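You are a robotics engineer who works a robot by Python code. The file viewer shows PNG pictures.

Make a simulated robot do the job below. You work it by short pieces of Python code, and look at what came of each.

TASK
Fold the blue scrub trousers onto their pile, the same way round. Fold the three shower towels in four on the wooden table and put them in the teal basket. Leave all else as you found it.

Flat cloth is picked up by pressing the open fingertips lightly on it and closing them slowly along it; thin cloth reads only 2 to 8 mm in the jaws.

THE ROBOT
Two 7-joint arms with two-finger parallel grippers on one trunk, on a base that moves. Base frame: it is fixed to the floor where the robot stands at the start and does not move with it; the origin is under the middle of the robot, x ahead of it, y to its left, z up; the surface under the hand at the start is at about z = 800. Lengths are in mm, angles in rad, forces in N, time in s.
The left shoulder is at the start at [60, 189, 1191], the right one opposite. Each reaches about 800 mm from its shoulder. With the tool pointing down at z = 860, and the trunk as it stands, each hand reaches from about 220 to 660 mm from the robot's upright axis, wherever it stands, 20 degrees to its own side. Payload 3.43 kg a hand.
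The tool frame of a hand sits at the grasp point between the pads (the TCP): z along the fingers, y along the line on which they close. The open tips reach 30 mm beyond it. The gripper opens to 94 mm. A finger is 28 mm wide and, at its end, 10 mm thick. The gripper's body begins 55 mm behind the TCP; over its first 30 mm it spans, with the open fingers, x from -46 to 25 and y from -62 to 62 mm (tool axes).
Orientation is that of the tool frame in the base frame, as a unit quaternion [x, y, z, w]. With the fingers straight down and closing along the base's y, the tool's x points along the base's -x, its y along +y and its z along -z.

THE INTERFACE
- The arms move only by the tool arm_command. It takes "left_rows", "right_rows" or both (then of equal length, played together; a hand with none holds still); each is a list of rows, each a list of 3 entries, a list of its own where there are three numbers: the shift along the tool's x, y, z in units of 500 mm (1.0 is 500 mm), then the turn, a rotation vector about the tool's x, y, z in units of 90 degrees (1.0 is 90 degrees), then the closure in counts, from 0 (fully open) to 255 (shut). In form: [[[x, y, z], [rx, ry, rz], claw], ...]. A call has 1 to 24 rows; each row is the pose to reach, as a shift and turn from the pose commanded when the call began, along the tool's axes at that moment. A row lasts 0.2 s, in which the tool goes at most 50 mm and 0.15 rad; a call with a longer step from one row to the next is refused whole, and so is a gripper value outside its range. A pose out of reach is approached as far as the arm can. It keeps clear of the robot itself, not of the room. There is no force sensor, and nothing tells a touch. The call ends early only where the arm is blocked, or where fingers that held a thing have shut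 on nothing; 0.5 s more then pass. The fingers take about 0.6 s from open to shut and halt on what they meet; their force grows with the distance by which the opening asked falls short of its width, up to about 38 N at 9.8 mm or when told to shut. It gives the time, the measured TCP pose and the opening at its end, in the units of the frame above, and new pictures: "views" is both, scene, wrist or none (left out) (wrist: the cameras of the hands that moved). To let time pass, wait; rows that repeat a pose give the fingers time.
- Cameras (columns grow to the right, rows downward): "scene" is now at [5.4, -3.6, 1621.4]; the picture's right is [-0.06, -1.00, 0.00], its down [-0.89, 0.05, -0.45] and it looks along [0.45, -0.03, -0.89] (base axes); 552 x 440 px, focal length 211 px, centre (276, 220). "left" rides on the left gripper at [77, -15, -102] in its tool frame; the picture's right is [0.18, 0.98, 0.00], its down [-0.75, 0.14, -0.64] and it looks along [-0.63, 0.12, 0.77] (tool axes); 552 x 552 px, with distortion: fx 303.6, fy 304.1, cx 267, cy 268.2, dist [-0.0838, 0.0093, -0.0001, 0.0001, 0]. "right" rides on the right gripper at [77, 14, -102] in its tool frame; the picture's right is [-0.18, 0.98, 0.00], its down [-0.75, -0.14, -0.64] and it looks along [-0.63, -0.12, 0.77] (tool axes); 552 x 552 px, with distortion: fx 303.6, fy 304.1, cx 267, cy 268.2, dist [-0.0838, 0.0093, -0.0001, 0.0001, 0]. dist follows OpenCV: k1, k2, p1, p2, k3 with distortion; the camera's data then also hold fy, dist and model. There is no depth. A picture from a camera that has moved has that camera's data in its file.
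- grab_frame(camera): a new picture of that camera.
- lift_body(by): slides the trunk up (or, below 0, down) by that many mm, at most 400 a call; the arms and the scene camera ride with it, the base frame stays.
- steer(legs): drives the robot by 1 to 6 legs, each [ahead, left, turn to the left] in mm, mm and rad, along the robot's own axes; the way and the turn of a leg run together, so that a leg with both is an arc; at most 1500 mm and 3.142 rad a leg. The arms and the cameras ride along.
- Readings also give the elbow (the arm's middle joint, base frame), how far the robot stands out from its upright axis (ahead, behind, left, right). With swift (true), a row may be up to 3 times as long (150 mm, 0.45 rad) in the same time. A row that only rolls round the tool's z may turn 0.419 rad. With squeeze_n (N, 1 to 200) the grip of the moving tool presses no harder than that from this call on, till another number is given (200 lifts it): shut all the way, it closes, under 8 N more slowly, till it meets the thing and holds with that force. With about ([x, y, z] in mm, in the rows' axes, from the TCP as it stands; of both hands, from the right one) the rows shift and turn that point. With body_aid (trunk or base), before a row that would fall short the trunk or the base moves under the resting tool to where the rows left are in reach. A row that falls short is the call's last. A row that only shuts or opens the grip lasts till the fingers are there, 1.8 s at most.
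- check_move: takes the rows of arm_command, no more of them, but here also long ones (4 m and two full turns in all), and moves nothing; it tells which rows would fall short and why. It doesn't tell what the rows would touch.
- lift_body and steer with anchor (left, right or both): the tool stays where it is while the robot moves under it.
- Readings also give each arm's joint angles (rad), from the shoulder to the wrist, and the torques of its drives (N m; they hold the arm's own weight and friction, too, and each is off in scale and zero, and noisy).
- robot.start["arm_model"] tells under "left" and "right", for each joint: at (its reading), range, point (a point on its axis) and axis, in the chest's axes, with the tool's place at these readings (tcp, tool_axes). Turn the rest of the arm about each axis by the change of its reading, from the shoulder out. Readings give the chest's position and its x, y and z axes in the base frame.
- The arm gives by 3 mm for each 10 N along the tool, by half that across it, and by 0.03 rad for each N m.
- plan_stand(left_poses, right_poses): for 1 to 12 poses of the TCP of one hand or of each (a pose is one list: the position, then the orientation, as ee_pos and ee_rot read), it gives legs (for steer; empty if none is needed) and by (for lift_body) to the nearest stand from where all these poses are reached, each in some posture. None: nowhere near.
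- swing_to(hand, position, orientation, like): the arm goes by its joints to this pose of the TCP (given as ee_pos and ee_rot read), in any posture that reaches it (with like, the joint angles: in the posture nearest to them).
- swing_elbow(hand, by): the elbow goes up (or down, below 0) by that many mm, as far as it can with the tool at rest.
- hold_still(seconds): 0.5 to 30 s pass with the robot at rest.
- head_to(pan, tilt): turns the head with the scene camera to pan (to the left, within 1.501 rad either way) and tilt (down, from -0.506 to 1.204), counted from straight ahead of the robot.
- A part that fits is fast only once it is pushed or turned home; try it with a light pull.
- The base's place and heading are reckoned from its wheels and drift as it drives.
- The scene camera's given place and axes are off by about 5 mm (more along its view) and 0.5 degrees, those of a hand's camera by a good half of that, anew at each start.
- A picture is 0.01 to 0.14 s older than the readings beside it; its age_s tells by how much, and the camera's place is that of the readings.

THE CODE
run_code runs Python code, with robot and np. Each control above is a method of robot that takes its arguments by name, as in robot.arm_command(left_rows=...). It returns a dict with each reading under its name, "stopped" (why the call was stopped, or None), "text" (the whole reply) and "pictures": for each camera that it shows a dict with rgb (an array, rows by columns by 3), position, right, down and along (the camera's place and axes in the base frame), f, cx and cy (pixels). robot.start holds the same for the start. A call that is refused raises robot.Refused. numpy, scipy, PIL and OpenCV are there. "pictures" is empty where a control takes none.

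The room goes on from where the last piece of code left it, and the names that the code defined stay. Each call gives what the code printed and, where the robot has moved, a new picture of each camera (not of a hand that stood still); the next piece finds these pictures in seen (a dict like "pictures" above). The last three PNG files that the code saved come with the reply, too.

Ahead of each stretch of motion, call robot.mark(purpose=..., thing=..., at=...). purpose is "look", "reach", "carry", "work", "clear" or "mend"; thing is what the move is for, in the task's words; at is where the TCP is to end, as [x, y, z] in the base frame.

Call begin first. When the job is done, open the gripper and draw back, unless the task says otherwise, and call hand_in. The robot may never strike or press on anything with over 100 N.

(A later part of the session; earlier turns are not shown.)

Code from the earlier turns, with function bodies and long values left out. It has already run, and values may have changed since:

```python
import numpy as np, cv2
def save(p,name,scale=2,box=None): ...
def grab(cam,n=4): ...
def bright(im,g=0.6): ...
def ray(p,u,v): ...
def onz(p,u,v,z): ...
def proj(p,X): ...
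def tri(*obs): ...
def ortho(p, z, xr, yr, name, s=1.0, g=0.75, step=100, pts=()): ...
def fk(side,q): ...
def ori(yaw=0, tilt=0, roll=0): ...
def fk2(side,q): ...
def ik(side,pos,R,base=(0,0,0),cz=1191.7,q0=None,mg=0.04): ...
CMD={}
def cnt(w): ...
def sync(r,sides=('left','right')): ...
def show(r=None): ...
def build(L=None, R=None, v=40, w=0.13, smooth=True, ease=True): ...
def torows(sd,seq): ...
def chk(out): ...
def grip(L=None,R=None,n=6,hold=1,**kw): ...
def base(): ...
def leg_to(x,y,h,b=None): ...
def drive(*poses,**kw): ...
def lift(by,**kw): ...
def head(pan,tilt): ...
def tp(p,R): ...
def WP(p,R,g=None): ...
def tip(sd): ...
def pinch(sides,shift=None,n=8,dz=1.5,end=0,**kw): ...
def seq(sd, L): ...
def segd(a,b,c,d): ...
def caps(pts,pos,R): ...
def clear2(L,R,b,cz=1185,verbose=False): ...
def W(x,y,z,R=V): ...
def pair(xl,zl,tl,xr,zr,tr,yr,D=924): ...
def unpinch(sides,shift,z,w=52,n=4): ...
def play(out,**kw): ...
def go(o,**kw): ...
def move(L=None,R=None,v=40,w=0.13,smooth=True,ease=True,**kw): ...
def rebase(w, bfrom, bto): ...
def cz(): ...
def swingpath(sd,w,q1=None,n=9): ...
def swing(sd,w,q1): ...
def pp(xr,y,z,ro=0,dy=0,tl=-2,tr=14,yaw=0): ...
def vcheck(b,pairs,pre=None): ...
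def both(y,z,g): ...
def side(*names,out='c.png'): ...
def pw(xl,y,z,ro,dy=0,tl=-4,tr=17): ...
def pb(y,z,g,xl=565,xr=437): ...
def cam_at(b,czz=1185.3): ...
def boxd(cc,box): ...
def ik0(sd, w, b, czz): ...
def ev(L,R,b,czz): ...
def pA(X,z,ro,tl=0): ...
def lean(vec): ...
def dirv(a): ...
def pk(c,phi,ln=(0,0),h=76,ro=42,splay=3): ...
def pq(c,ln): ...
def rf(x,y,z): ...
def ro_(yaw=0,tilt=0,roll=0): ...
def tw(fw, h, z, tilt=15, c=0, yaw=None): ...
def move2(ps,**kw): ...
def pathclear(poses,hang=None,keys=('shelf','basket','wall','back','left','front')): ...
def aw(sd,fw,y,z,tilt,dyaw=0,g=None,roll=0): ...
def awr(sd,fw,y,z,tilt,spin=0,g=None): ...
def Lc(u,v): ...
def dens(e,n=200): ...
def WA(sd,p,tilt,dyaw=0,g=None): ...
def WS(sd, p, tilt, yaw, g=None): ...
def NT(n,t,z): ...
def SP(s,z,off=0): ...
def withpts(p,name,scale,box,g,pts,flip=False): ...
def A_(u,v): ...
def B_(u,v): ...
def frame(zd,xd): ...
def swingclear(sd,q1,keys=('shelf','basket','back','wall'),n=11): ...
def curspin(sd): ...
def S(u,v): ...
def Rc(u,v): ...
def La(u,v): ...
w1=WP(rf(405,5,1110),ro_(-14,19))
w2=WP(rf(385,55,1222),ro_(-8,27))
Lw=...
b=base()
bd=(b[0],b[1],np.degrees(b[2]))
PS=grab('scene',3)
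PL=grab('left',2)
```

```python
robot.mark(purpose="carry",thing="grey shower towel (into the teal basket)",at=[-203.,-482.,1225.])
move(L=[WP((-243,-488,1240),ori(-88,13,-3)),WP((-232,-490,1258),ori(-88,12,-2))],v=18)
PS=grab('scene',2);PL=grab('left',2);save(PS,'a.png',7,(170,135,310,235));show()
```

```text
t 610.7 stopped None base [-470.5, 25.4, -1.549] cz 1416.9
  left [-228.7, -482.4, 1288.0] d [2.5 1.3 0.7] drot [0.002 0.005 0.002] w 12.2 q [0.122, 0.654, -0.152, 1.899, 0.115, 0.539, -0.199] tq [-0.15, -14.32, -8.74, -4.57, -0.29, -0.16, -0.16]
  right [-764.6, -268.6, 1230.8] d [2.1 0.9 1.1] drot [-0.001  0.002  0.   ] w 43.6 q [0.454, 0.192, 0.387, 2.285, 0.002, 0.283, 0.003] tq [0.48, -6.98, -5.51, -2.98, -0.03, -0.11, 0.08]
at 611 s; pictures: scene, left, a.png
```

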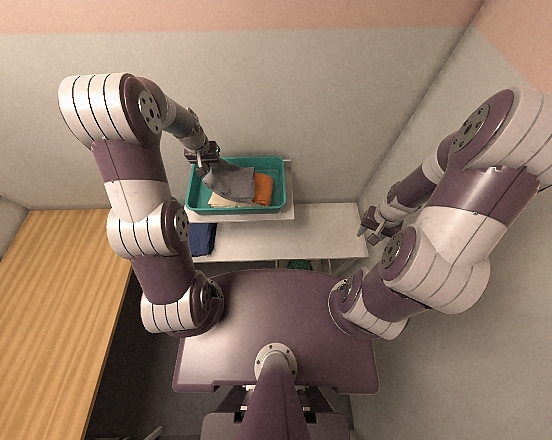

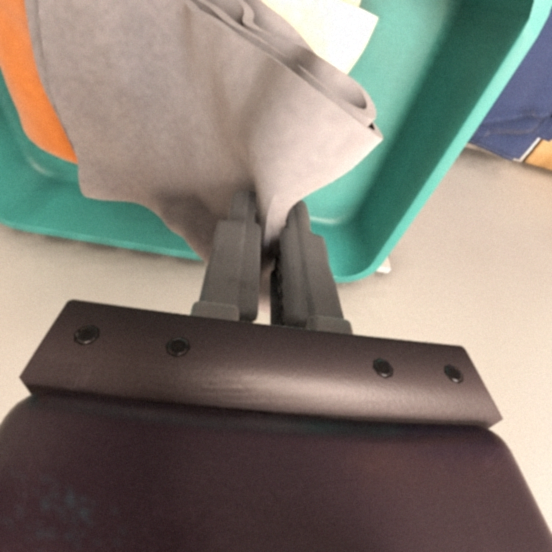

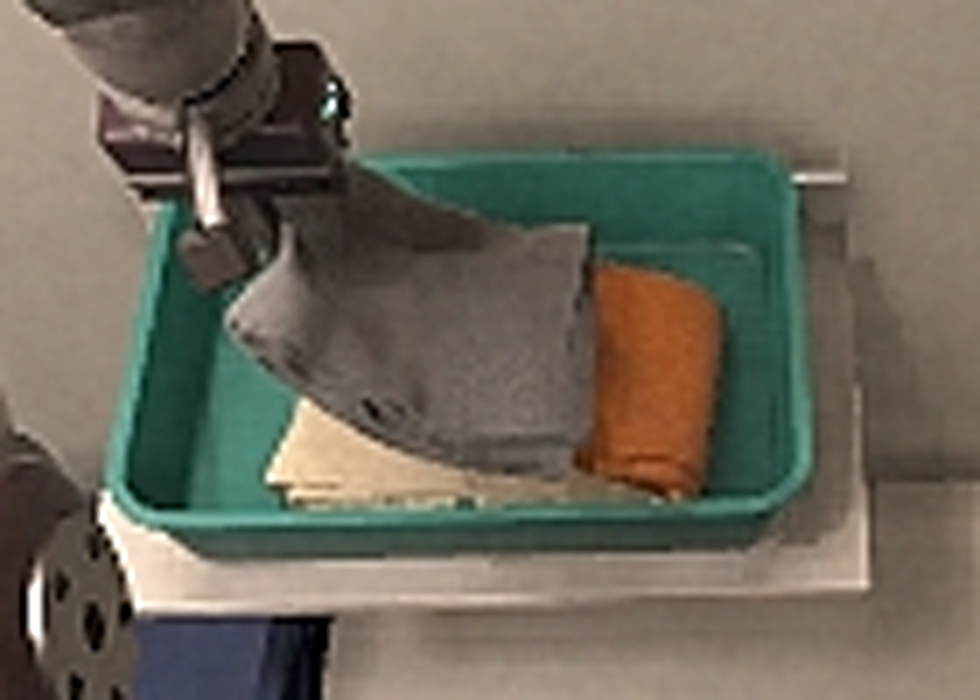

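```python
move(L=[WP((-214,-488,1228),ori(-88,12,-2)),WP((-205,-486,1196),ori(-88,12,-3)),WP((-203,-485,1180),ori(-88,12,-3))],v=16);show()
PS=grab('scene',2);PL=grab('left',2);save(PS,'a.png',7,(170,135,310,235))
```

```text
t 613.5 stopped None base [-470.5, 25.4, -1.549] cz 1416.9
  left [-199.6, -478.2, 1209.8] d [2.  0.5 0.5] drot [ 0.001 -0.    -0.001] w 12.2 q [0.201, 0.787, -0.061, 1.874, 0.26, 0.354, -0.428] tq [0.15, -15.21, -8.56, -3.06, -0.18, -0.26, -0.21]
  right [-764.6, -268.7, 1230.7] d [2.1 0.8 1. ] drot [-0.001  0.002  0.   ] w 43.6 q [0.454, 0.194, 0.387, 2.285, 0.002, 0.283, 0.003] tq [0.41, -7.07, -5.5, -3.03, -0.03, -0.06, 0.08]
at 614 s; pictures: scene, left, a.png
```

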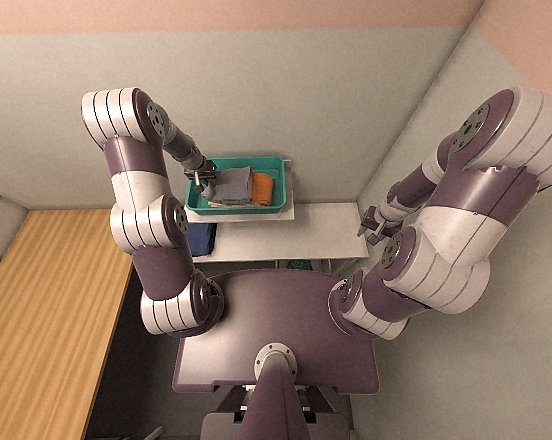

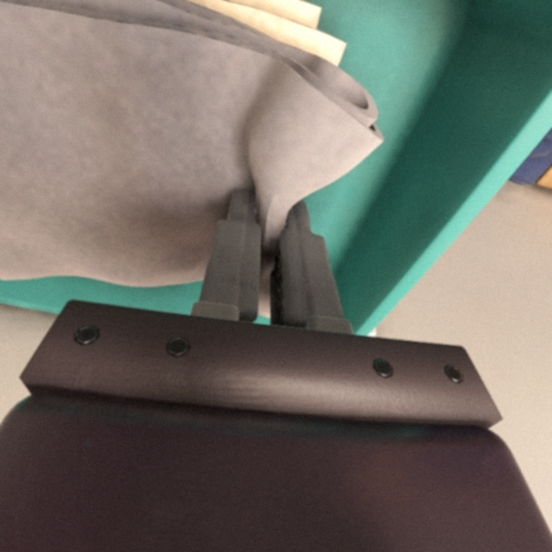

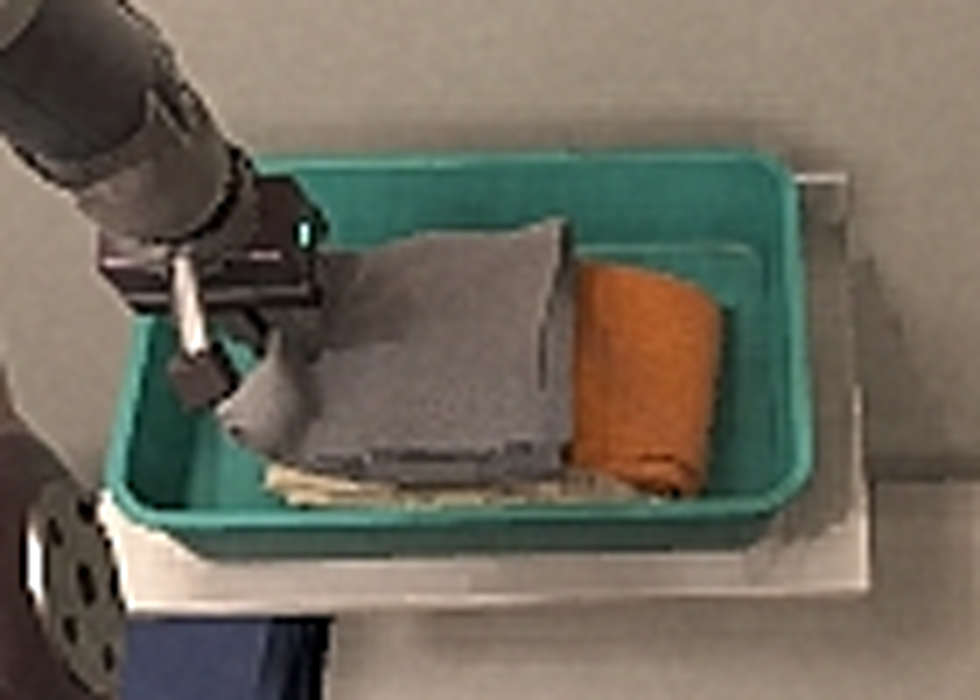

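```python
robot.mark(purpose="clear",thing="grey shower towel (in the teal basket)",at=[-275.,-420.,1340.])
RL=ori(-88,12,-3)
o={'left':[WP((-202,-485,1174),RL,0),WP((-198,-485,1172),RL,28),WP((-191,-485,1171),RL,44),WP((-183,-485,1172),RL,46),WP((-181,-485,1192),RL,46),WP((-186,-483,1228),ori(-88,13,-1),46),WP((-210,-474,1265),ori(-89,15,0),46),WP((-243,-455,1292),ori(-90,17,0),46),WP((-275,-430,1310),ori(-91,19,0),46)]}
go(o);show()
PS=grab('scene',6);PL=grab('left',5);save(PS,'a.png',7,(170,135,310,235))
ortho(PL,1172,(-500,-110),(-640,-350),'b.png',2.5,step=50,g=1.1)
```

```text
t 615.9 stopped None base [-470.5, 25.4, -1.549] cz 1416.8
  left [-272.1, -420.0, 1339.8] d [2.7 0.2 1.4] drot [ 0.001 -0.002 -0.001] w 44.3 q [0.009, 0.311, -0.089, 2.206, 0.033, 0.386, -0.073] tq [0.4, -9.9, -7.83, -4.49, -0.08, -0.31, -0.04]
  right [-764.4, -269.0, 1230.7] d [2.3 0.5 1. ] drot [-0.001  0.002  0.   ] w 43.6 q [0.454, 0.192, 0.387, 2.285, 0.0, 0.283, 0.003] tq [0.51, -7.08, -5.54, -2.95, 0.01, -0.1, 0.08]
at 616 s; pictures: scene, left, a.png, b.png
```

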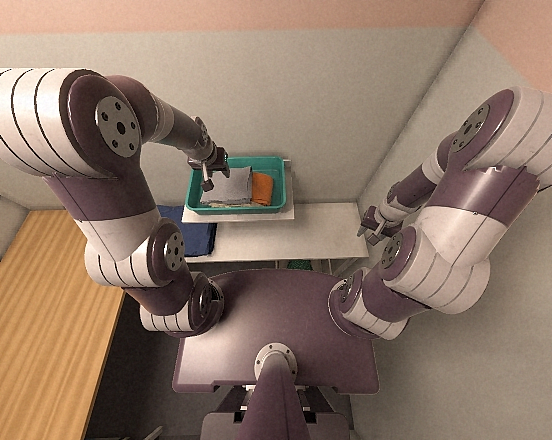

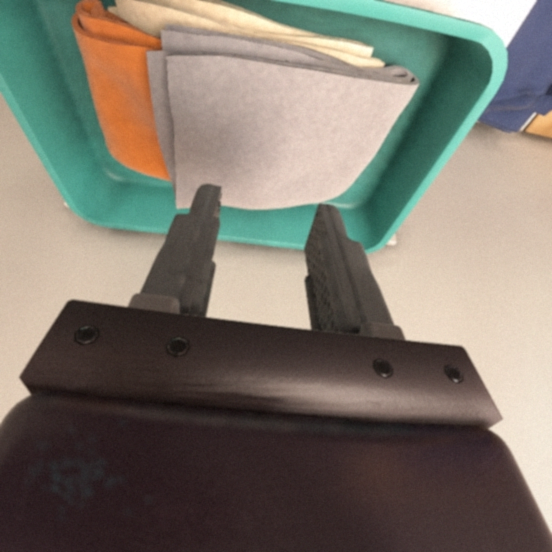

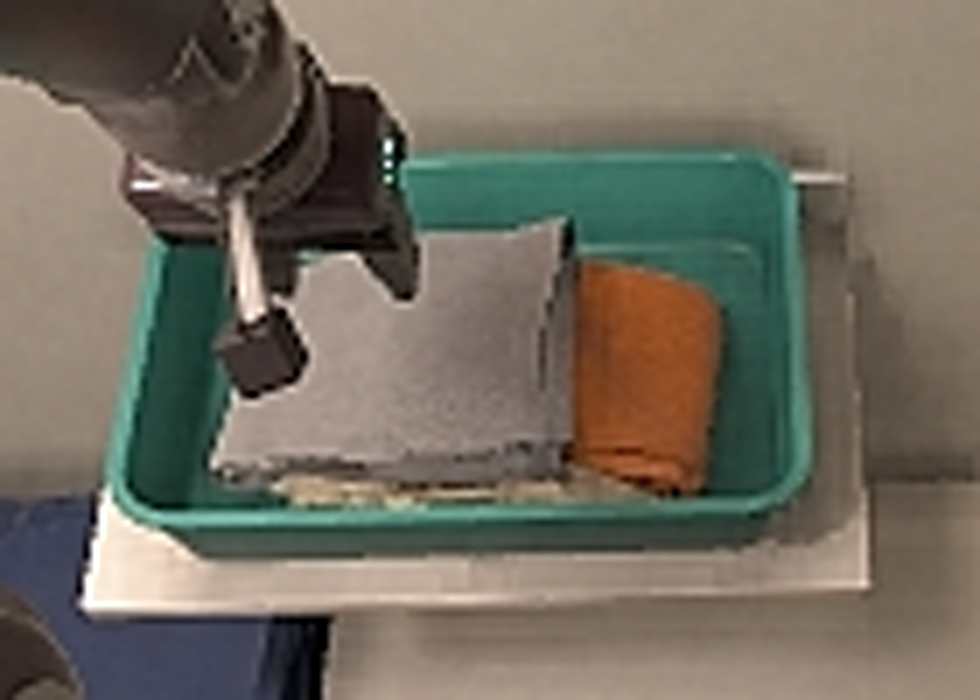

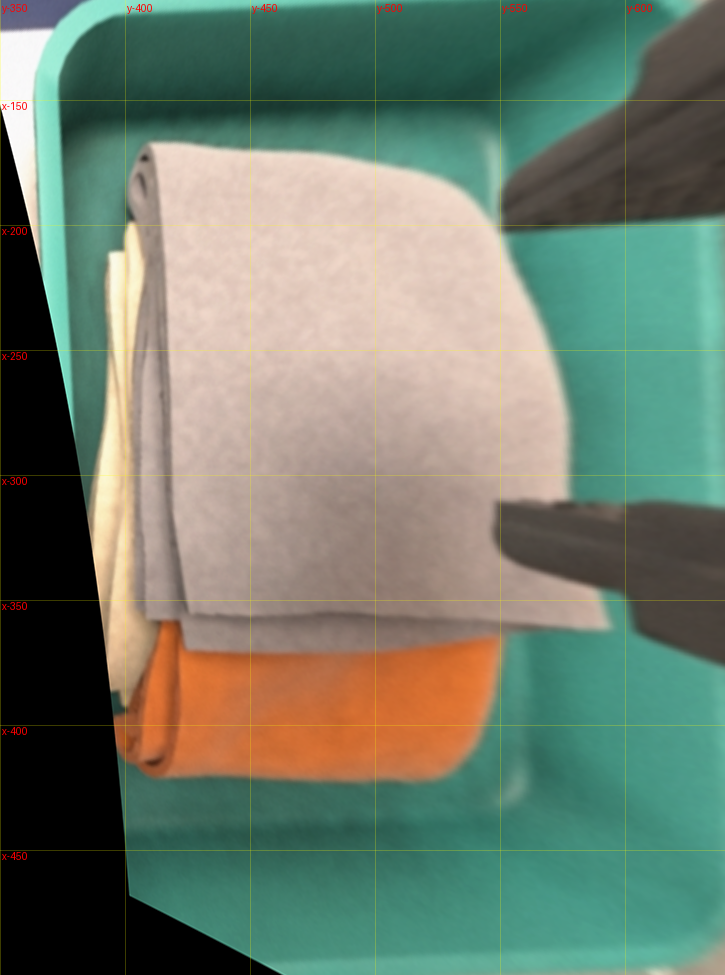

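```python
Lw=[aw('left',370,200,1320,12,g=70),aw('left',290,215,1300,3,g=94)]
Rw=[aw('right',280,-280,1210,0,g=70),aw('right',275,-255,1220,0,g=94)]
for l,r_ in zip(Lw,Rw): print(ev(l,r_,bd,cz()))
robot.mark(purpose="clear",thing="hands clear of the basket",at=[float(a) for a in Lw[-1][0]])
move(L=Lw,R=Rw,v=32);show()
PS=grab('scene',8);PL=grab('left',5);PR=grab('right',3)
save(bright(PS['rgb'],0.8),'s.png',4.5,(100,130,390,290))
save(bright(PL['rgb'][::-1,::-1],0.8),'l.png',2,(0,200,552,552))
```

```text
{'err': [0, 0], 'arms': 238, 'shelf': 118, 'wall': 263, 'q': [[0.0, 0.6, -0.0], [-0.0, 0.3, 0.0]]}
{'err': [0, 0], 'arms': 236, 'shelf': 138, 'wall': 318, 'q': [[0.0, 0.6, -0.0], [-0.0, 0.3, 0.0]]}
t 618.4 stopped None base [-470.5, 25.4, -1.549] cz 1412.9
  left [-246.9, -257.5, 1330.4] d [2.5 0.8 0.4] drot [-0.003  0.002 -0.003] w 94.0 q [0.131, -0.002, -0.038, 2.545, 0.005, 0.581, -0.021] tq [-0.25, -5.18, -5.18, -3.76, -0.15, -0.14, 0.0]
  right [-717.1, -253.6, 1251.2] d [2.3 1.5 1.2] drot [-0.004  0.002 -0.002] w 94.0 q [0.288, 0.073, 0.337, 2.423, -0.002, 0.305, 0.01] tq [0.43, -5.08, -4.79, -3.47, 0.01, -0.1, 0.08]
at 618 s; pictures: scene, right, left, s.png, l.png
```

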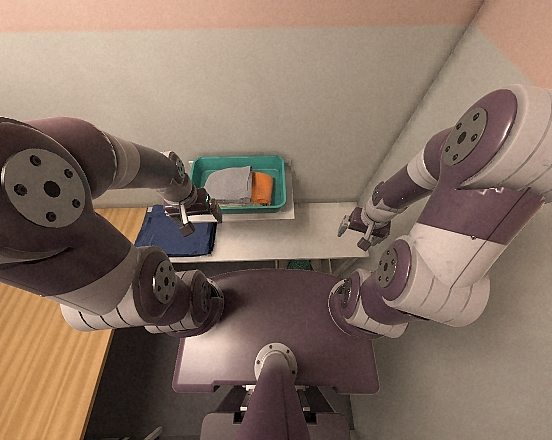

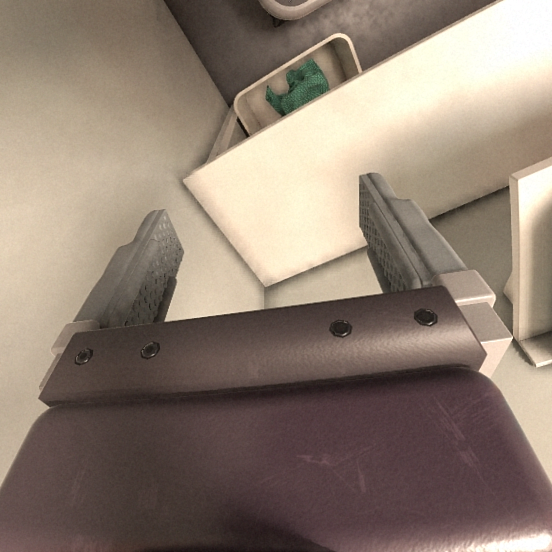

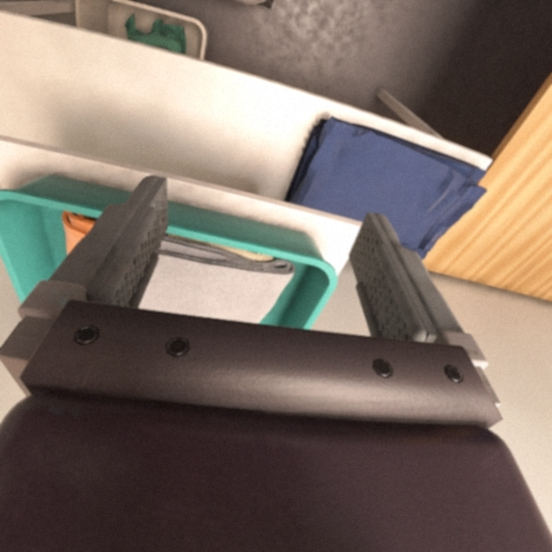

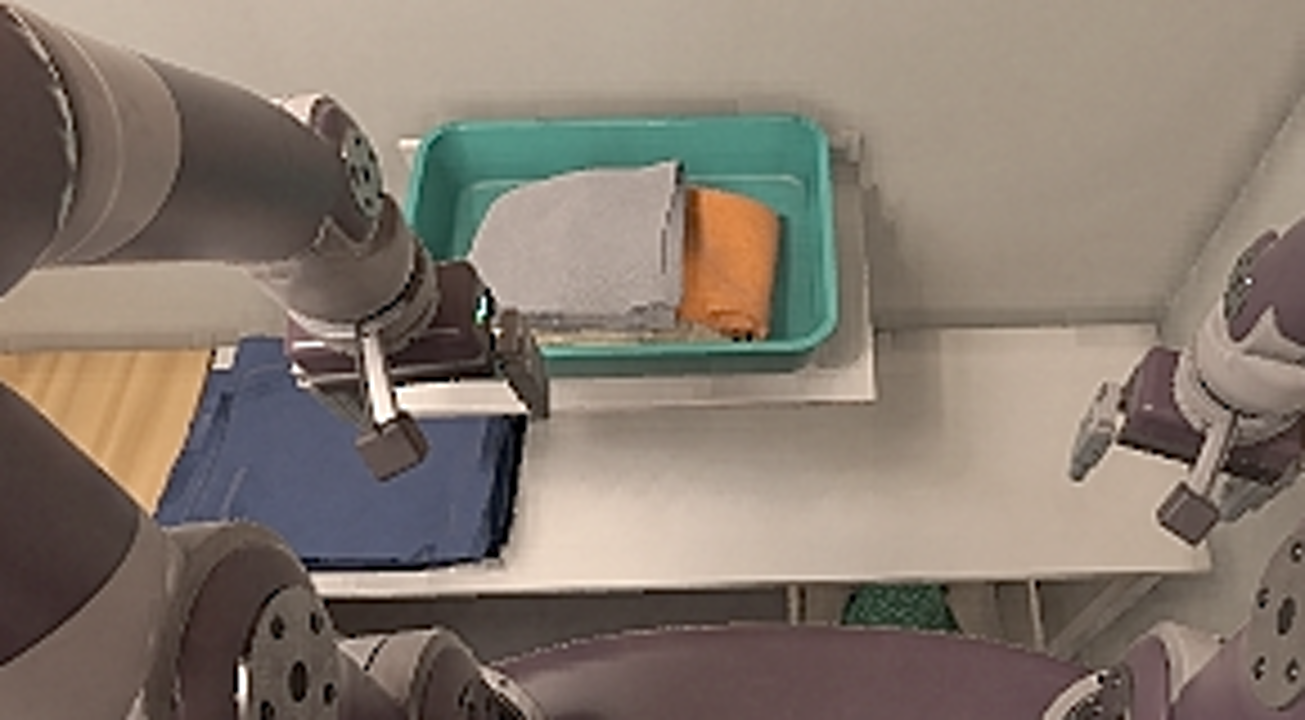

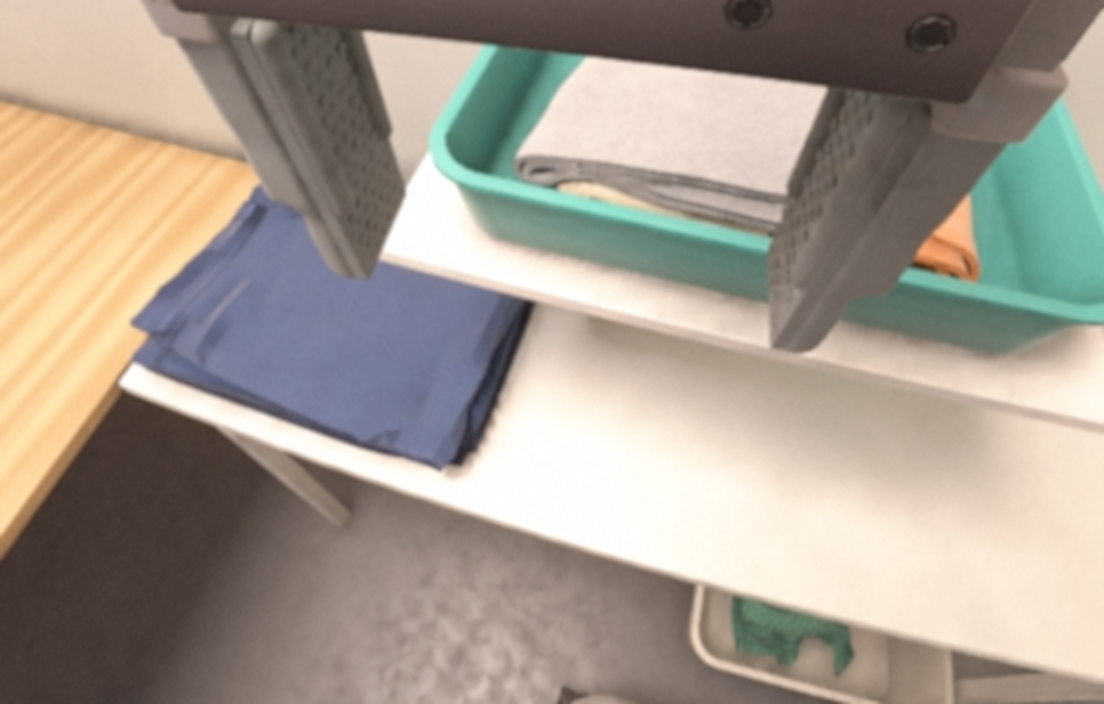

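Request:
hand_in()

```text
Handed in.
```

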